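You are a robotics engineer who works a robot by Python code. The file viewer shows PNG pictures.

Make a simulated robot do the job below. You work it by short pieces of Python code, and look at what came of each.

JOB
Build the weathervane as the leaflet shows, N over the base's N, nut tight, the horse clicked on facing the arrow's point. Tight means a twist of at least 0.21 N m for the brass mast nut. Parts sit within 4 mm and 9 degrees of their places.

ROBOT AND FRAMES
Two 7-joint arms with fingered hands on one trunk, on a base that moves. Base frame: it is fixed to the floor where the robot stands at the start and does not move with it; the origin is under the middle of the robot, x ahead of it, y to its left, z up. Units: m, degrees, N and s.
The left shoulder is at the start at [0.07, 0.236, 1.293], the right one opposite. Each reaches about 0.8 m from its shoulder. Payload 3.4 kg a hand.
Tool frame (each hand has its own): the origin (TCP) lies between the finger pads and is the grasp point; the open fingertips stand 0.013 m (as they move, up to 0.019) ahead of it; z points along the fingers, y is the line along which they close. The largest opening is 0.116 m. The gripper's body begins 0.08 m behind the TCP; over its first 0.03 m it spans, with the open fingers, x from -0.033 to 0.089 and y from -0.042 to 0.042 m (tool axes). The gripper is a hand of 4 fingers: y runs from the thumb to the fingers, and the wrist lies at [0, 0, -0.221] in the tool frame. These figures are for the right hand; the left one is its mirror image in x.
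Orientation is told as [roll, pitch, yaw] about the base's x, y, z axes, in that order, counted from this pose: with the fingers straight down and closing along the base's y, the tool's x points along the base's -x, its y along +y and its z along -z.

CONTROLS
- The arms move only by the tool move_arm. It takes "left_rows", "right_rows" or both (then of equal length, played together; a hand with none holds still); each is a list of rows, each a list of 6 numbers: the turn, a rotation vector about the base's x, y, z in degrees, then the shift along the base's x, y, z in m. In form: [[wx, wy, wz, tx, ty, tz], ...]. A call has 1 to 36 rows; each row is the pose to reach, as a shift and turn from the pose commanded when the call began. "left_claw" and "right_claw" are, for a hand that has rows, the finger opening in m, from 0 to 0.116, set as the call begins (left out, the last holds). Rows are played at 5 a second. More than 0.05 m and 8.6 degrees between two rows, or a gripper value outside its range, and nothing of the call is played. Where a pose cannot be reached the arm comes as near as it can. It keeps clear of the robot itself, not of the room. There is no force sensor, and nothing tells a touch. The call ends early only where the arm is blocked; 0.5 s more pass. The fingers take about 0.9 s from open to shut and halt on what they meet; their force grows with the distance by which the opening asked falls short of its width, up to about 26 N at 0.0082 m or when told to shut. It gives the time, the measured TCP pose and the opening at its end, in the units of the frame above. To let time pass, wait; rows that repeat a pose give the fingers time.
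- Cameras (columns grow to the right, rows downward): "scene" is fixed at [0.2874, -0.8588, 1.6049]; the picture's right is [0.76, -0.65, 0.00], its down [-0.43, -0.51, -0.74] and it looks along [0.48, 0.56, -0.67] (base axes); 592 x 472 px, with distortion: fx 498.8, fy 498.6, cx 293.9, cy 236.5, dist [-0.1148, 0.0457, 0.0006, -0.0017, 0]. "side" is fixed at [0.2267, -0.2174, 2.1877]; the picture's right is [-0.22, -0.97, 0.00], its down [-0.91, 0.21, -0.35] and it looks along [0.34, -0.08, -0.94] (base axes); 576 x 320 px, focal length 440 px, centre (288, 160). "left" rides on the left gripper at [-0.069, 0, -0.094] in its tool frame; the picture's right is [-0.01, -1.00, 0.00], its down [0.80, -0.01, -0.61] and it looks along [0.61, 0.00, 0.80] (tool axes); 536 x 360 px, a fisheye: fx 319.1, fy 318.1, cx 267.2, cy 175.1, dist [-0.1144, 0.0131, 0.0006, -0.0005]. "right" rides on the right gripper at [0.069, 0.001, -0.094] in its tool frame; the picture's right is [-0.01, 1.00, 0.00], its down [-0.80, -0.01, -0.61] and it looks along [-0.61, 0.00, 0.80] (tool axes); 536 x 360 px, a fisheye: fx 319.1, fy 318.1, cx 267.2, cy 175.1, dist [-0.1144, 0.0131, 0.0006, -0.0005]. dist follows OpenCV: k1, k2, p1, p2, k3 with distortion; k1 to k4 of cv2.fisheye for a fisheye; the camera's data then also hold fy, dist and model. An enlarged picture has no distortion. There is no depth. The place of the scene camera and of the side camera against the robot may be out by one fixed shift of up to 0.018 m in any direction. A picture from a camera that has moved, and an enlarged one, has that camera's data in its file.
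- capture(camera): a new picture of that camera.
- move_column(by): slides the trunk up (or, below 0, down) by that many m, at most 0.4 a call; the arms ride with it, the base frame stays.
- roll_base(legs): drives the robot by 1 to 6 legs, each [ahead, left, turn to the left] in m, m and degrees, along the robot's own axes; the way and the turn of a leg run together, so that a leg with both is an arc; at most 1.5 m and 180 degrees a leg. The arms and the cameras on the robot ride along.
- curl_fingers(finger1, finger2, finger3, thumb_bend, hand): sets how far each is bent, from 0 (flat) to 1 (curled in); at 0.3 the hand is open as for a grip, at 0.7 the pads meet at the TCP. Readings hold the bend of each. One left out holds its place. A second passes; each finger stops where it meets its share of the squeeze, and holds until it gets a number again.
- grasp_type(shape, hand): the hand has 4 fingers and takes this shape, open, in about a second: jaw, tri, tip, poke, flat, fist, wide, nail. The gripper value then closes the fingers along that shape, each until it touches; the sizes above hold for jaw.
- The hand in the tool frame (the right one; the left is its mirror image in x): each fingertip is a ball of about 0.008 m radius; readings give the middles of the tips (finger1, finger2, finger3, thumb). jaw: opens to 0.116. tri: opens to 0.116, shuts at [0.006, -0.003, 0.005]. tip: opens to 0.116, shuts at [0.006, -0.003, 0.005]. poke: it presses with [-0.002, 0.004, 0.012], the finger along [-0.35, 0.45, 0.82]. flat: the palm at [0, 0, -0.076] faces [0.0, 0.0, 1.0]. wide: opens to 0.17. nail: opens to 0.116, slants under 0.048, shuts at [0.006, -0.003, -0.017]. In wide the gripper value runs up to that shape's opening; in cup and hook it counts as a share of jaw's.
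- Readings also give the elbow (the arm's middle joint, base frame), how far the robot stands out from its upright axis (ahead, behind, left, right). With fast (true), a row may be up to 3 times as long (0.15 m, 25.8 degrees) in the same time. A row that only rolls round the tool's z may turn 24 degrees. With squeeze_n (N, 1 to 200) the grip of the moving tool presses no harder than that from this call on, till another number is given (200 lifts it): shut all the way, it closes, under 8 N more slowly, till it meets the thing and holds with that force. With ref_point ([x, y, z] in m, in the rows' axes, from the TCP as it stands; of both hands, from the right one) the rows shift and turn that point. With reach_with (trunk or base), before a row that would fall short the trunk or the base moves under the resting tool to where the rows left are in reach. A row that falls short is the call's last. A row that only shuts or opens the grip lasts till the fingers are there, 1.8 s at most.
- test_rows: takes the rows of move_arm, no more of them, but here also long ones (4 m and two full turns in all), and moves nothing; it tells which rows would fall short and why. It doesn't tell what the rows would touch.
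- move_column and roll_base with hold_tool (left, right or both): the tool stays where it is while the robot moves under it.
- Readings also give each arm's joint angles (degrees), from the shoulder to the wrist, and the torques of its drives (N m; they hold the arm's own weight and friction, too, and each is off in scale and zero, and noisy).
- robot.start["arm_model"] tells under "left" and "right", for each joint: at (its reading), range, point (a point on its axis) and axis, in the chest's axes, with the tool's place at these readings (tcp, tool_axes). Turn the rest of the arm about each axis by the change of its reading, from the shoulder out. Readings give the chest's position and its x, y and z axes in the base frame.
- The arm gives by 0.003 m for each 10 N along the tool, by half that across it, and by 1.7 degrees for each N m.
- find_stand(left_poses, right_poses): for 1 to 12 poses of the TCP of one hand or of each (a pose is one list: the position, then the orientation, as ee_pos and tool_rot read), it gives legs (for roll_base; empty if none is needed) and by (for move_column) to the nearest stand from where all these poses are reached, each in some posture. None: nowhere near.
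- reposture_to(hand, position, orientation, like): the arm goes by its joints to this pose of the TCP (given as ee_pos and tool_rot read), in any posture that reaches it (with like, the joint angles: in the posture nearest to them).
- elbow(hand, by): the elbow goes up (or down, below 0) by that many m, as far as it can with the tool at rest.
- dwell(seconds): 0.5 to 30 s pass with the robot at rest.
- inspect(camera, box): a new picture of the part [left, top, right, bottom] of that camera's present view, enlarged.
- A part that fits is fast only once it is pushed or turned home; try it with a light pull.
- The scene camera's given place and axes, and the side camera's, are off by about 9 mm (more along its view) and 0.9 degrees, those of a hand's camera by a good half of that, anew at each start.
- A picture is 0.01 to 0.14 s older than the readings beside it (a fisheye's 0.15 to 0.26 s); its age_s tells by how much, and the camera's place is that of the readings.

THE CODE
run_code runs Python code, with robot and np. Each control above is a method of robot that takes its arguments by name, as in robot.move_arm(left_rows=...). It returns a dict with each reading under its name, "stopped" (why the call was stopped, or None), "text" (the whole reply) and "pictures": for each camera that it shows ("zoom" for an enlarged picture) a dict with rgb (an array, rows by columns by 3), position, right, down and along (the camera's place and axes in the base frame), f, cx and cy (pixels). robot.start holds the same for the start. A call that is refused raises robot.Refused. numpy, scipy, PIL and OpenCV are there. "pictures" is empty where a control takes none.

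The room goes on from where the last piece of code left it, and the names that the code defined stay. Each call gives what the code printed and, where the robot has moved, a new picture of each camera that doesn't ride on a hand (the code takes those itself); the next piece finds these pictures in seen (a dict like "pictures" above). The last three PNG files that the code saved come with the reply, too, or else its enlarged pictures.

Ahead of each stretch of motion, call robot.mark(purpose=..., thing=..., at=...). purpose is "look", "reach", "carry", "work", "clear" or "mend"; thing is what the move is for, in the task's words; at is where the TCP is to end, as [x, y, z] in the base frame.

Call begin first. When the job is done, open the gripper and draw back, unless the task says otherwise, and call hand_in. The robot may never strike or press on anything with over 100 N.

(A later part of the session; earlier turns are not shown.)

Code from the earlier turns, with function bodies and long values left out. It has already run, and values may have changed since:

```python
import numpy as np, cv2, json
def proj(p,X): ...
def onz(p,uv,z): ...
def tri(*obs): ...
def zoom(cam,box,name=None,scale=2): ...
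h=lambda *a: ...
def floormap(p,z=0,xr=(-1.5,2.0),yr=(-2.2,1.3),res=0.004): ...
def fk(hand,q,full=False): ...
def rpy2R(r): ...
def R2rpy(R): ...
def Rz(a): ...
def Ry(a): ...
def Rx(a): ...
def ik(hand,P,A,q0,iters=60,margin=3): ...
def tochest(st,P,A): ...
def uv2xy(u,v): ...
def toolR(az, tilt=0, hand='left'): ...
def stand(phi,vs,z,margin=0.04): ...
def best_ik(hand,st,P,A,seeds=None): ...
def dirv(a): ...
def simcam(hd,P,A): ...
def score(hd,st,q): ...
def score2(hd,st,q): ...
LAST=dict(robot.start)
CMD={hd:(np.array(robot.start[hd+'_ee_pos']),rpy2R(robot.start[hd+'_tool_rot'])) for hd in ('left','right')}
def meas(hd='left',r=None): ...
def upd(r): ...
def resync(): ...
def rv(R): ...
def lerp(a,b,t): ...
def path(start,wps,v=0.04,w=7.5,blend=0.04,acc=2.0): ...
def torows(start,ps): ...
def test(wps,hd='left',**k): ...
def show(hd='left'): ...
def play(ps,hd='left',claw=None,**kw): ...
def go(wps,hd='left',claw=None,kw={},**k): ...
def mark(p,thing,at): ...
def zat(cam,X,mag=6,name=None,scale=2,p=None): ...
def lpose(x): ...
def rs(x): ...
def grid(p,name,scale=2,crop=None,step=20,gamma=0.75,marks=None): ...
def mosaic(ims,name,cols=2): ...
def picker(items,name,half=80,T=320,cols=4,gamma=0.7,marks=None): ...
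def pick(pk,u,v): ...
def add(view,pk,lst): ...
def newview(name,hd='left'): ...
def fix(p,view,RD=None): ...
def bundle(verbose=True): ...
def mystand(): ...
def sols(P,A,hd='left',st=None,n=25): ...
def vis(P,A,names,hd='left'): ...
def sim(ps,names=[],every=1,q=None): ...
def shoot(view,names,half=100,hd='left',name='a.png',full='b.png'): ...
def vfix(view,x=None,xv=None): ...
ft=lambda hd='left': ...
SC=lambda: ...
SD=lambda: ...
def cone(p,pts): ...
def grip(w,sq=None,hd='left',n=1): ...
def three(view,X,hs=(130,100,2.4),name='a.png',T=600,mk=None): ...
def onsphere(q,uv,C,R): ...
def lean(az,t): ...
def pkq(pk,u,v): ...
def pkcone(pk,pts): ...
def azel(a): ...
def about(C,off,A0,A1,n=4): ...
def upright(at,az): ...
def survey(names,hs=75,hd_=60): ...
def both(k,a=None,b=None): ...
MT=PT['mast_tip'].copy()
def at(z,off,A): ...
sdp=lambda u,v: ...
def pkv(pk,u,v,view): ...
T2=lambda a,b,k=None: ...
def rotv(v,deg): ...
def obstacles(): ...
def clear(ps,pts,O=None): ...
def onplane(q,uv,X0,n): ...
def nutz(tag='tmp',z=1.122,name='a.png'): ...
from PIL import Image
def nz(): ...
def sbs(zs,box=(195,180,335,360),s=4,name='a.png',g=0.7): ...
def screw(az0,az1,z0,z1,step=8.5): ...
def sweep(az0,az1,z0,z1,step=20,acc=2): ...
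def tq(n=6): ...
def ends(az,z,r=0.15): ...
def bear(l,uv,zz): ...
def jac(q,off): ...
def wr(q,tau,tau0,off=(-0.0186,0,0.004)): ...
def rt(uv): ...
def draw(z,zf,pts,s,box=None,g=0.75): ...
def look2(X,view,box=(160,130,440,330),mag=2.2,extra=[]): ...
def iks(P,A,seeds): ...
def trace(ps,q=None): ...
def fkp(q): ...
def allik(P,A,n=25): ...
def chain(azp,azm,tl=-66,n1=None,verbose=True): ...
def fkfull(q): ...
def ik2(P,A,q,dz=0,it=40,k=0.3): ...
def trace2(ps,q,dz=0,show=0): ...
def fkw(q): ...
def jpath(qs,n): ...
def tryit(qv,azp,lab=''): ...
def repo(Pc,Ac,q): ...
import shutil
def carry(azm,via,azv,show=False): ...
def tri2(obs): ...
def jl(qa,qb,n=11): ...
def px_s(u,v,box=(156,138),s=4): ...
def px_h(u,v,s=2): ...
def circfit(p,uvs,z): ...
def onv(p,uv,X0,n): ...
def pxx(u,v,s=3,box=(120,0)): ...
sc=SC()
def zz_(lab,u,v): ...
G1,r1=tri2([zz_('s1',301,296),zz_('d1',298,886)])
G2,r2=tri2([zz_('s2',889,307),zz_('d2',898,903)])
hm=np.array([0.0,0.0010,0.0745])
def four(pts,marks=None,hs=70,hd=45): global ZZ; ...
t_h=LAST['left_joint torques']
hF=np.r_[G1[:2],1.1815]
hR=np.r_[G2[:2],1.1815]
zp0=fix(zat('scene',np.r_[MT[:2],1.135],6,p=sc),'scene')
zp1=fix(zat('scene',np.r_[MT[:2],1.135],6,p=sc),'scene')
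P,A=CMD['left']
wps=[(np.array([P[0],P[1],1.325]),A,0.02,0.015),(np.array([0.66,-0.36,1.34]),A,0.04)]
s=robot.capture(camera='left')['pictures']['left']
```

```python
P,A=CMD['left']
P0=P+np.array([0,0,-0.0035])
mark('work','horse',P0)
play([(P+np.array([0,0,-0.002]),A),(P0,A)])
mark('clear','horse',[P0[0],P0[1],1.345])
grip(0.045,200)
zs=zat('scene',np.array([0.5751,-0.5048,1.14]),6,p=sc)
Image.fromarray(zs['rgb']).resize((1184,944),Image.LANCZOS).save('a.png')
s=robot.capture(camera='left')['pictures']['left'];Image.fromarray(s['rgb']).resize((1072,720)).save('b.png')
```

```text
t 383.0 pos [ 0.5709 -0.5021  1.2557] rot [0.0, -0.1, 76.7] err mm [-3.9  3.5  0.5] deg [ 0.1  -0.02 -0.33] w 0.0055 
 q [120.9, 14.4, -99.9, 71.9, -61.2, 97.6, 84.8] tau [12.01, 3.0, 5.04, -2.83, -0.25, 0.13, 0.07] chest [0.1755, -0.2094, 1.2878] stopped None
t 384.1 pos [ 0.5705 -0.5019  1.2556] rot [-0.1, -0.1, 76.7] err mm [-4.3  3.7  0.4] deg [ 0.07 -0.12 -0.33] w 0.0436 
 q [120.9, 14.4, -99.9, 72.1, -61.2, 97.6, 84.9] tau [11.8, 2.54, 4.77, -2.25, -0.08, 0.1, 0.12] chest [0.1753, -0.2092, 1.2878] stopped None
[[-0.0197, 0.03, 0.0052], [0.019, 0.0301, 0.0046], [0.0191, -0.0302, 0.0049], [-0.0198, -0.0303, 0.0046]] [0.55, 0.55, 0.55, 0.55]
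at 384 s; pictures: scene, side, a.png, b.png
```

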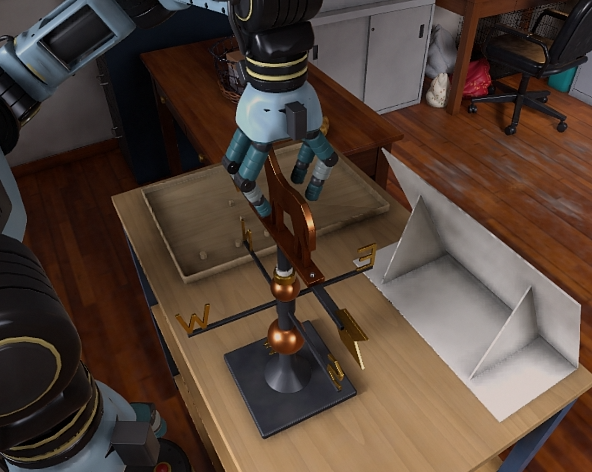

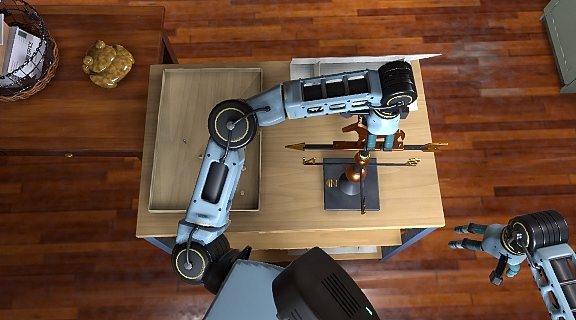

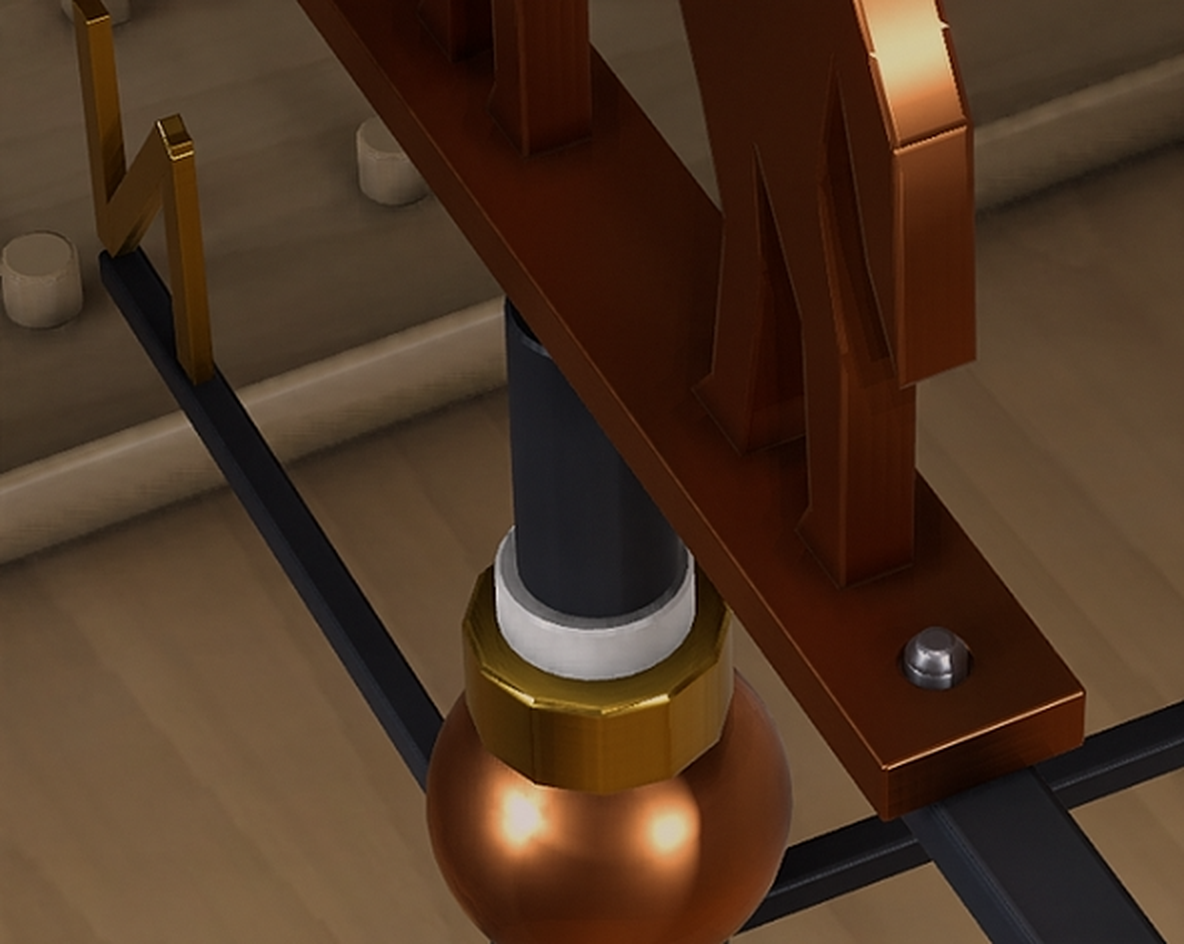

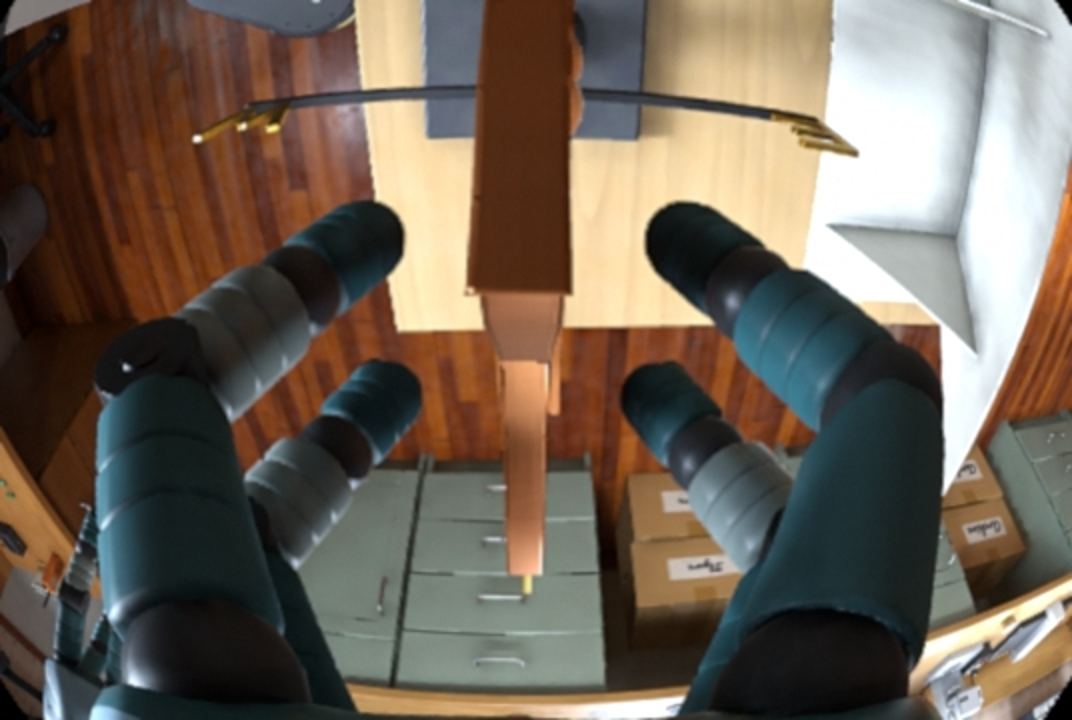

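```python
P,A=CMD['left']
tgt=np.array([0.63,-0.17,1.36])
wps=[(np.array([P[0],P[1],1.36]),A,0.03,0.02),(tgt,A,0.045)]
ps=test(wps)
r=robot.test_rows(left_rows=torows(CMD['left'],ps))
if 'every row is in reach' in r['text']:
    mark('clear','horse',tgt)
    play(ps)
    z1=zat('scene',np.array([0.5751,-0.5048,1.12]),2.0,p=sc)
    Image.fromarray(z1['rgb']).resize((1184,944),Image.LANCZOS).save('a.png')
    z2=zat('side',np.array([0.5751,-0.5048,1.12]),3.0)
    Image.fromarray(z2['rgb']).resize((1152,640),Image.LANCZOS).save('b.png')
```

```text
13 rows: left hand would fall short: row 12, 13 (row 12: joint 1, 6 at its end (1 is at the shoulder); short by 0.018 m and 0.0 degrees; another posture of the arm reaches the last pose; with reach_with the robot looks for a place from which the rows are in reach)
left fingertips at the last pose, as now bent (base frame): [[0.602, -0.142, 1.355], [0.593, -0.179, 1.356], [0.652, -0.192, 1.355], [0.66, -0.155, 1.355]]
at 384 s; pictures: scene, side
```

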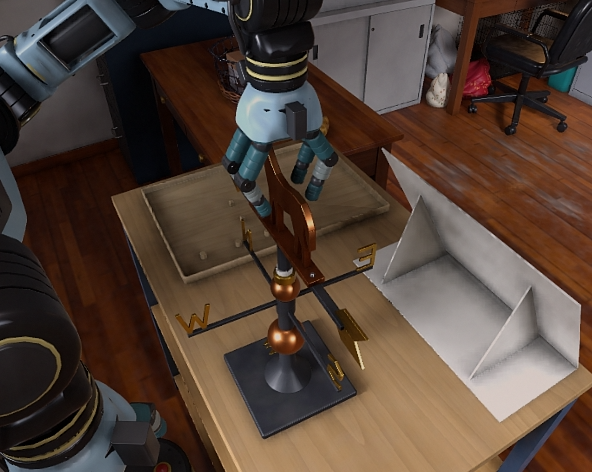

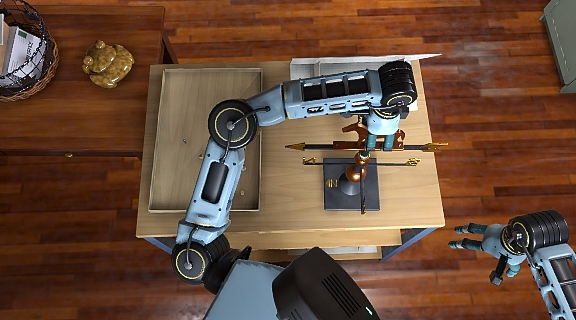

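```python
P,A=CMD['left']
for tgt in ([0.65,-0.22,1.35],[0.66,-0.25,1.345],[0.66,-0.28,1.345]):
    tgt=np.array(tgt)
    wps=[(np.array([P[0],P[1],1.355]),A,0.03,0.02),(tgt,A,0.045)]
    ps=path(CMD['left'],wps)
    r=robot.test_rows(left_rows=torows(CMD['left'],ps));print(tgt,r['text'])
    if 'every row is in reach' in r['text']:
        mark('clear','horse',tgt)
        play(ps)
        z1=zat('scene',np.array([0.5751,-0.5048,1.12]),2.0,p=sc)
        Image.fromarray(z1['rgb']).resize((1184,944),Image.LANCZOS).save('a.png')
        s=robot.inspect(camera='side',box=[270,100,470,225])['pictures']['zoom']
        Image.fromarray(s['rgb']).resize((1152,720),Image.LANCZOS).save('b.png')
        break
```

```text
[ 0.65 -0.22  1.35] every row is in reach
left fingertips at the last pose, as now bent (base frame): [[0.622, -0.192, 1.345], [0.613, -0.229, 1.346], [0.672, -0.242, 1.345], [0.68, -0.205, 1.345]]
t 387.2 pos [ 0.6466 -0.2165  1.3523] rot [0.1, 0.0, 77.1] err mm [-3.4  3.5  2.3] deg [0.02 0.1  0.07] w 0.0439 
 q [155.8, 60.9, -116.3, 101.0, -53.3, 115.9, 69.8] tau [6.64, -5.49, 4.24, -2.12, -0.06, 0.17, 0.15] chest [0.1765, -0.2079, 1.2891] stopped None
at 387 s; pictures: scene, side, a.png, b.png
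```

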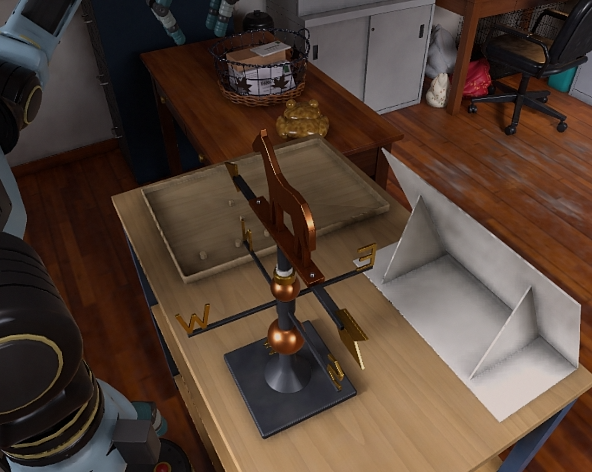

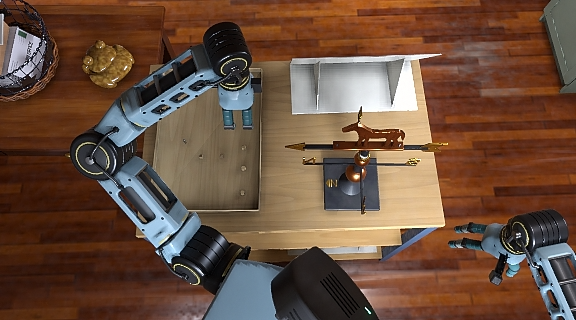

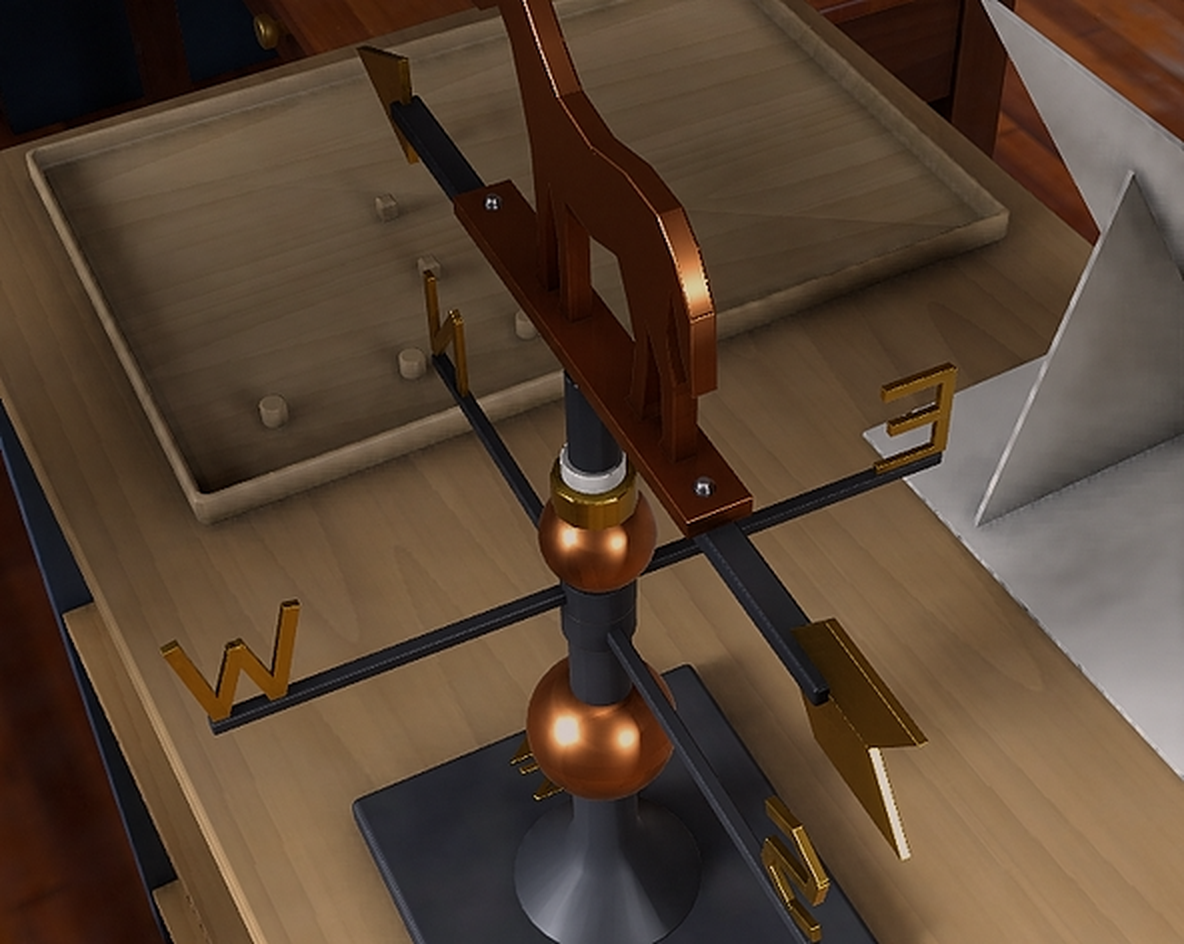

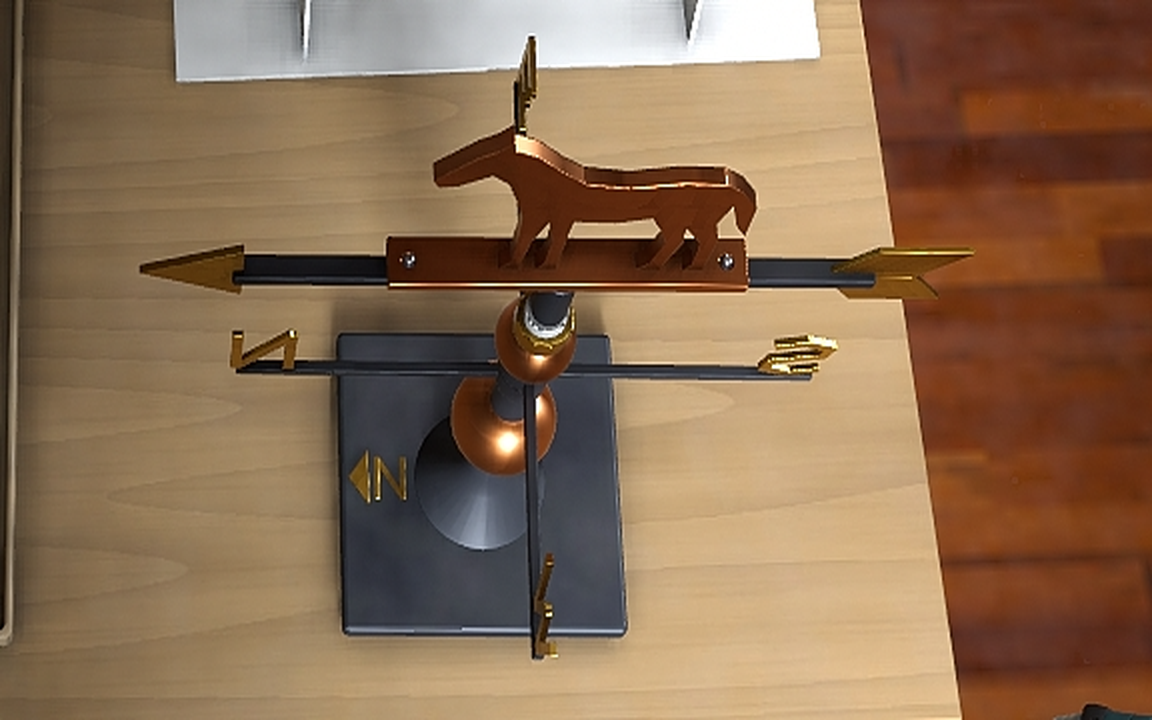

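Request:
hand_in()

```text
Handed in.
```

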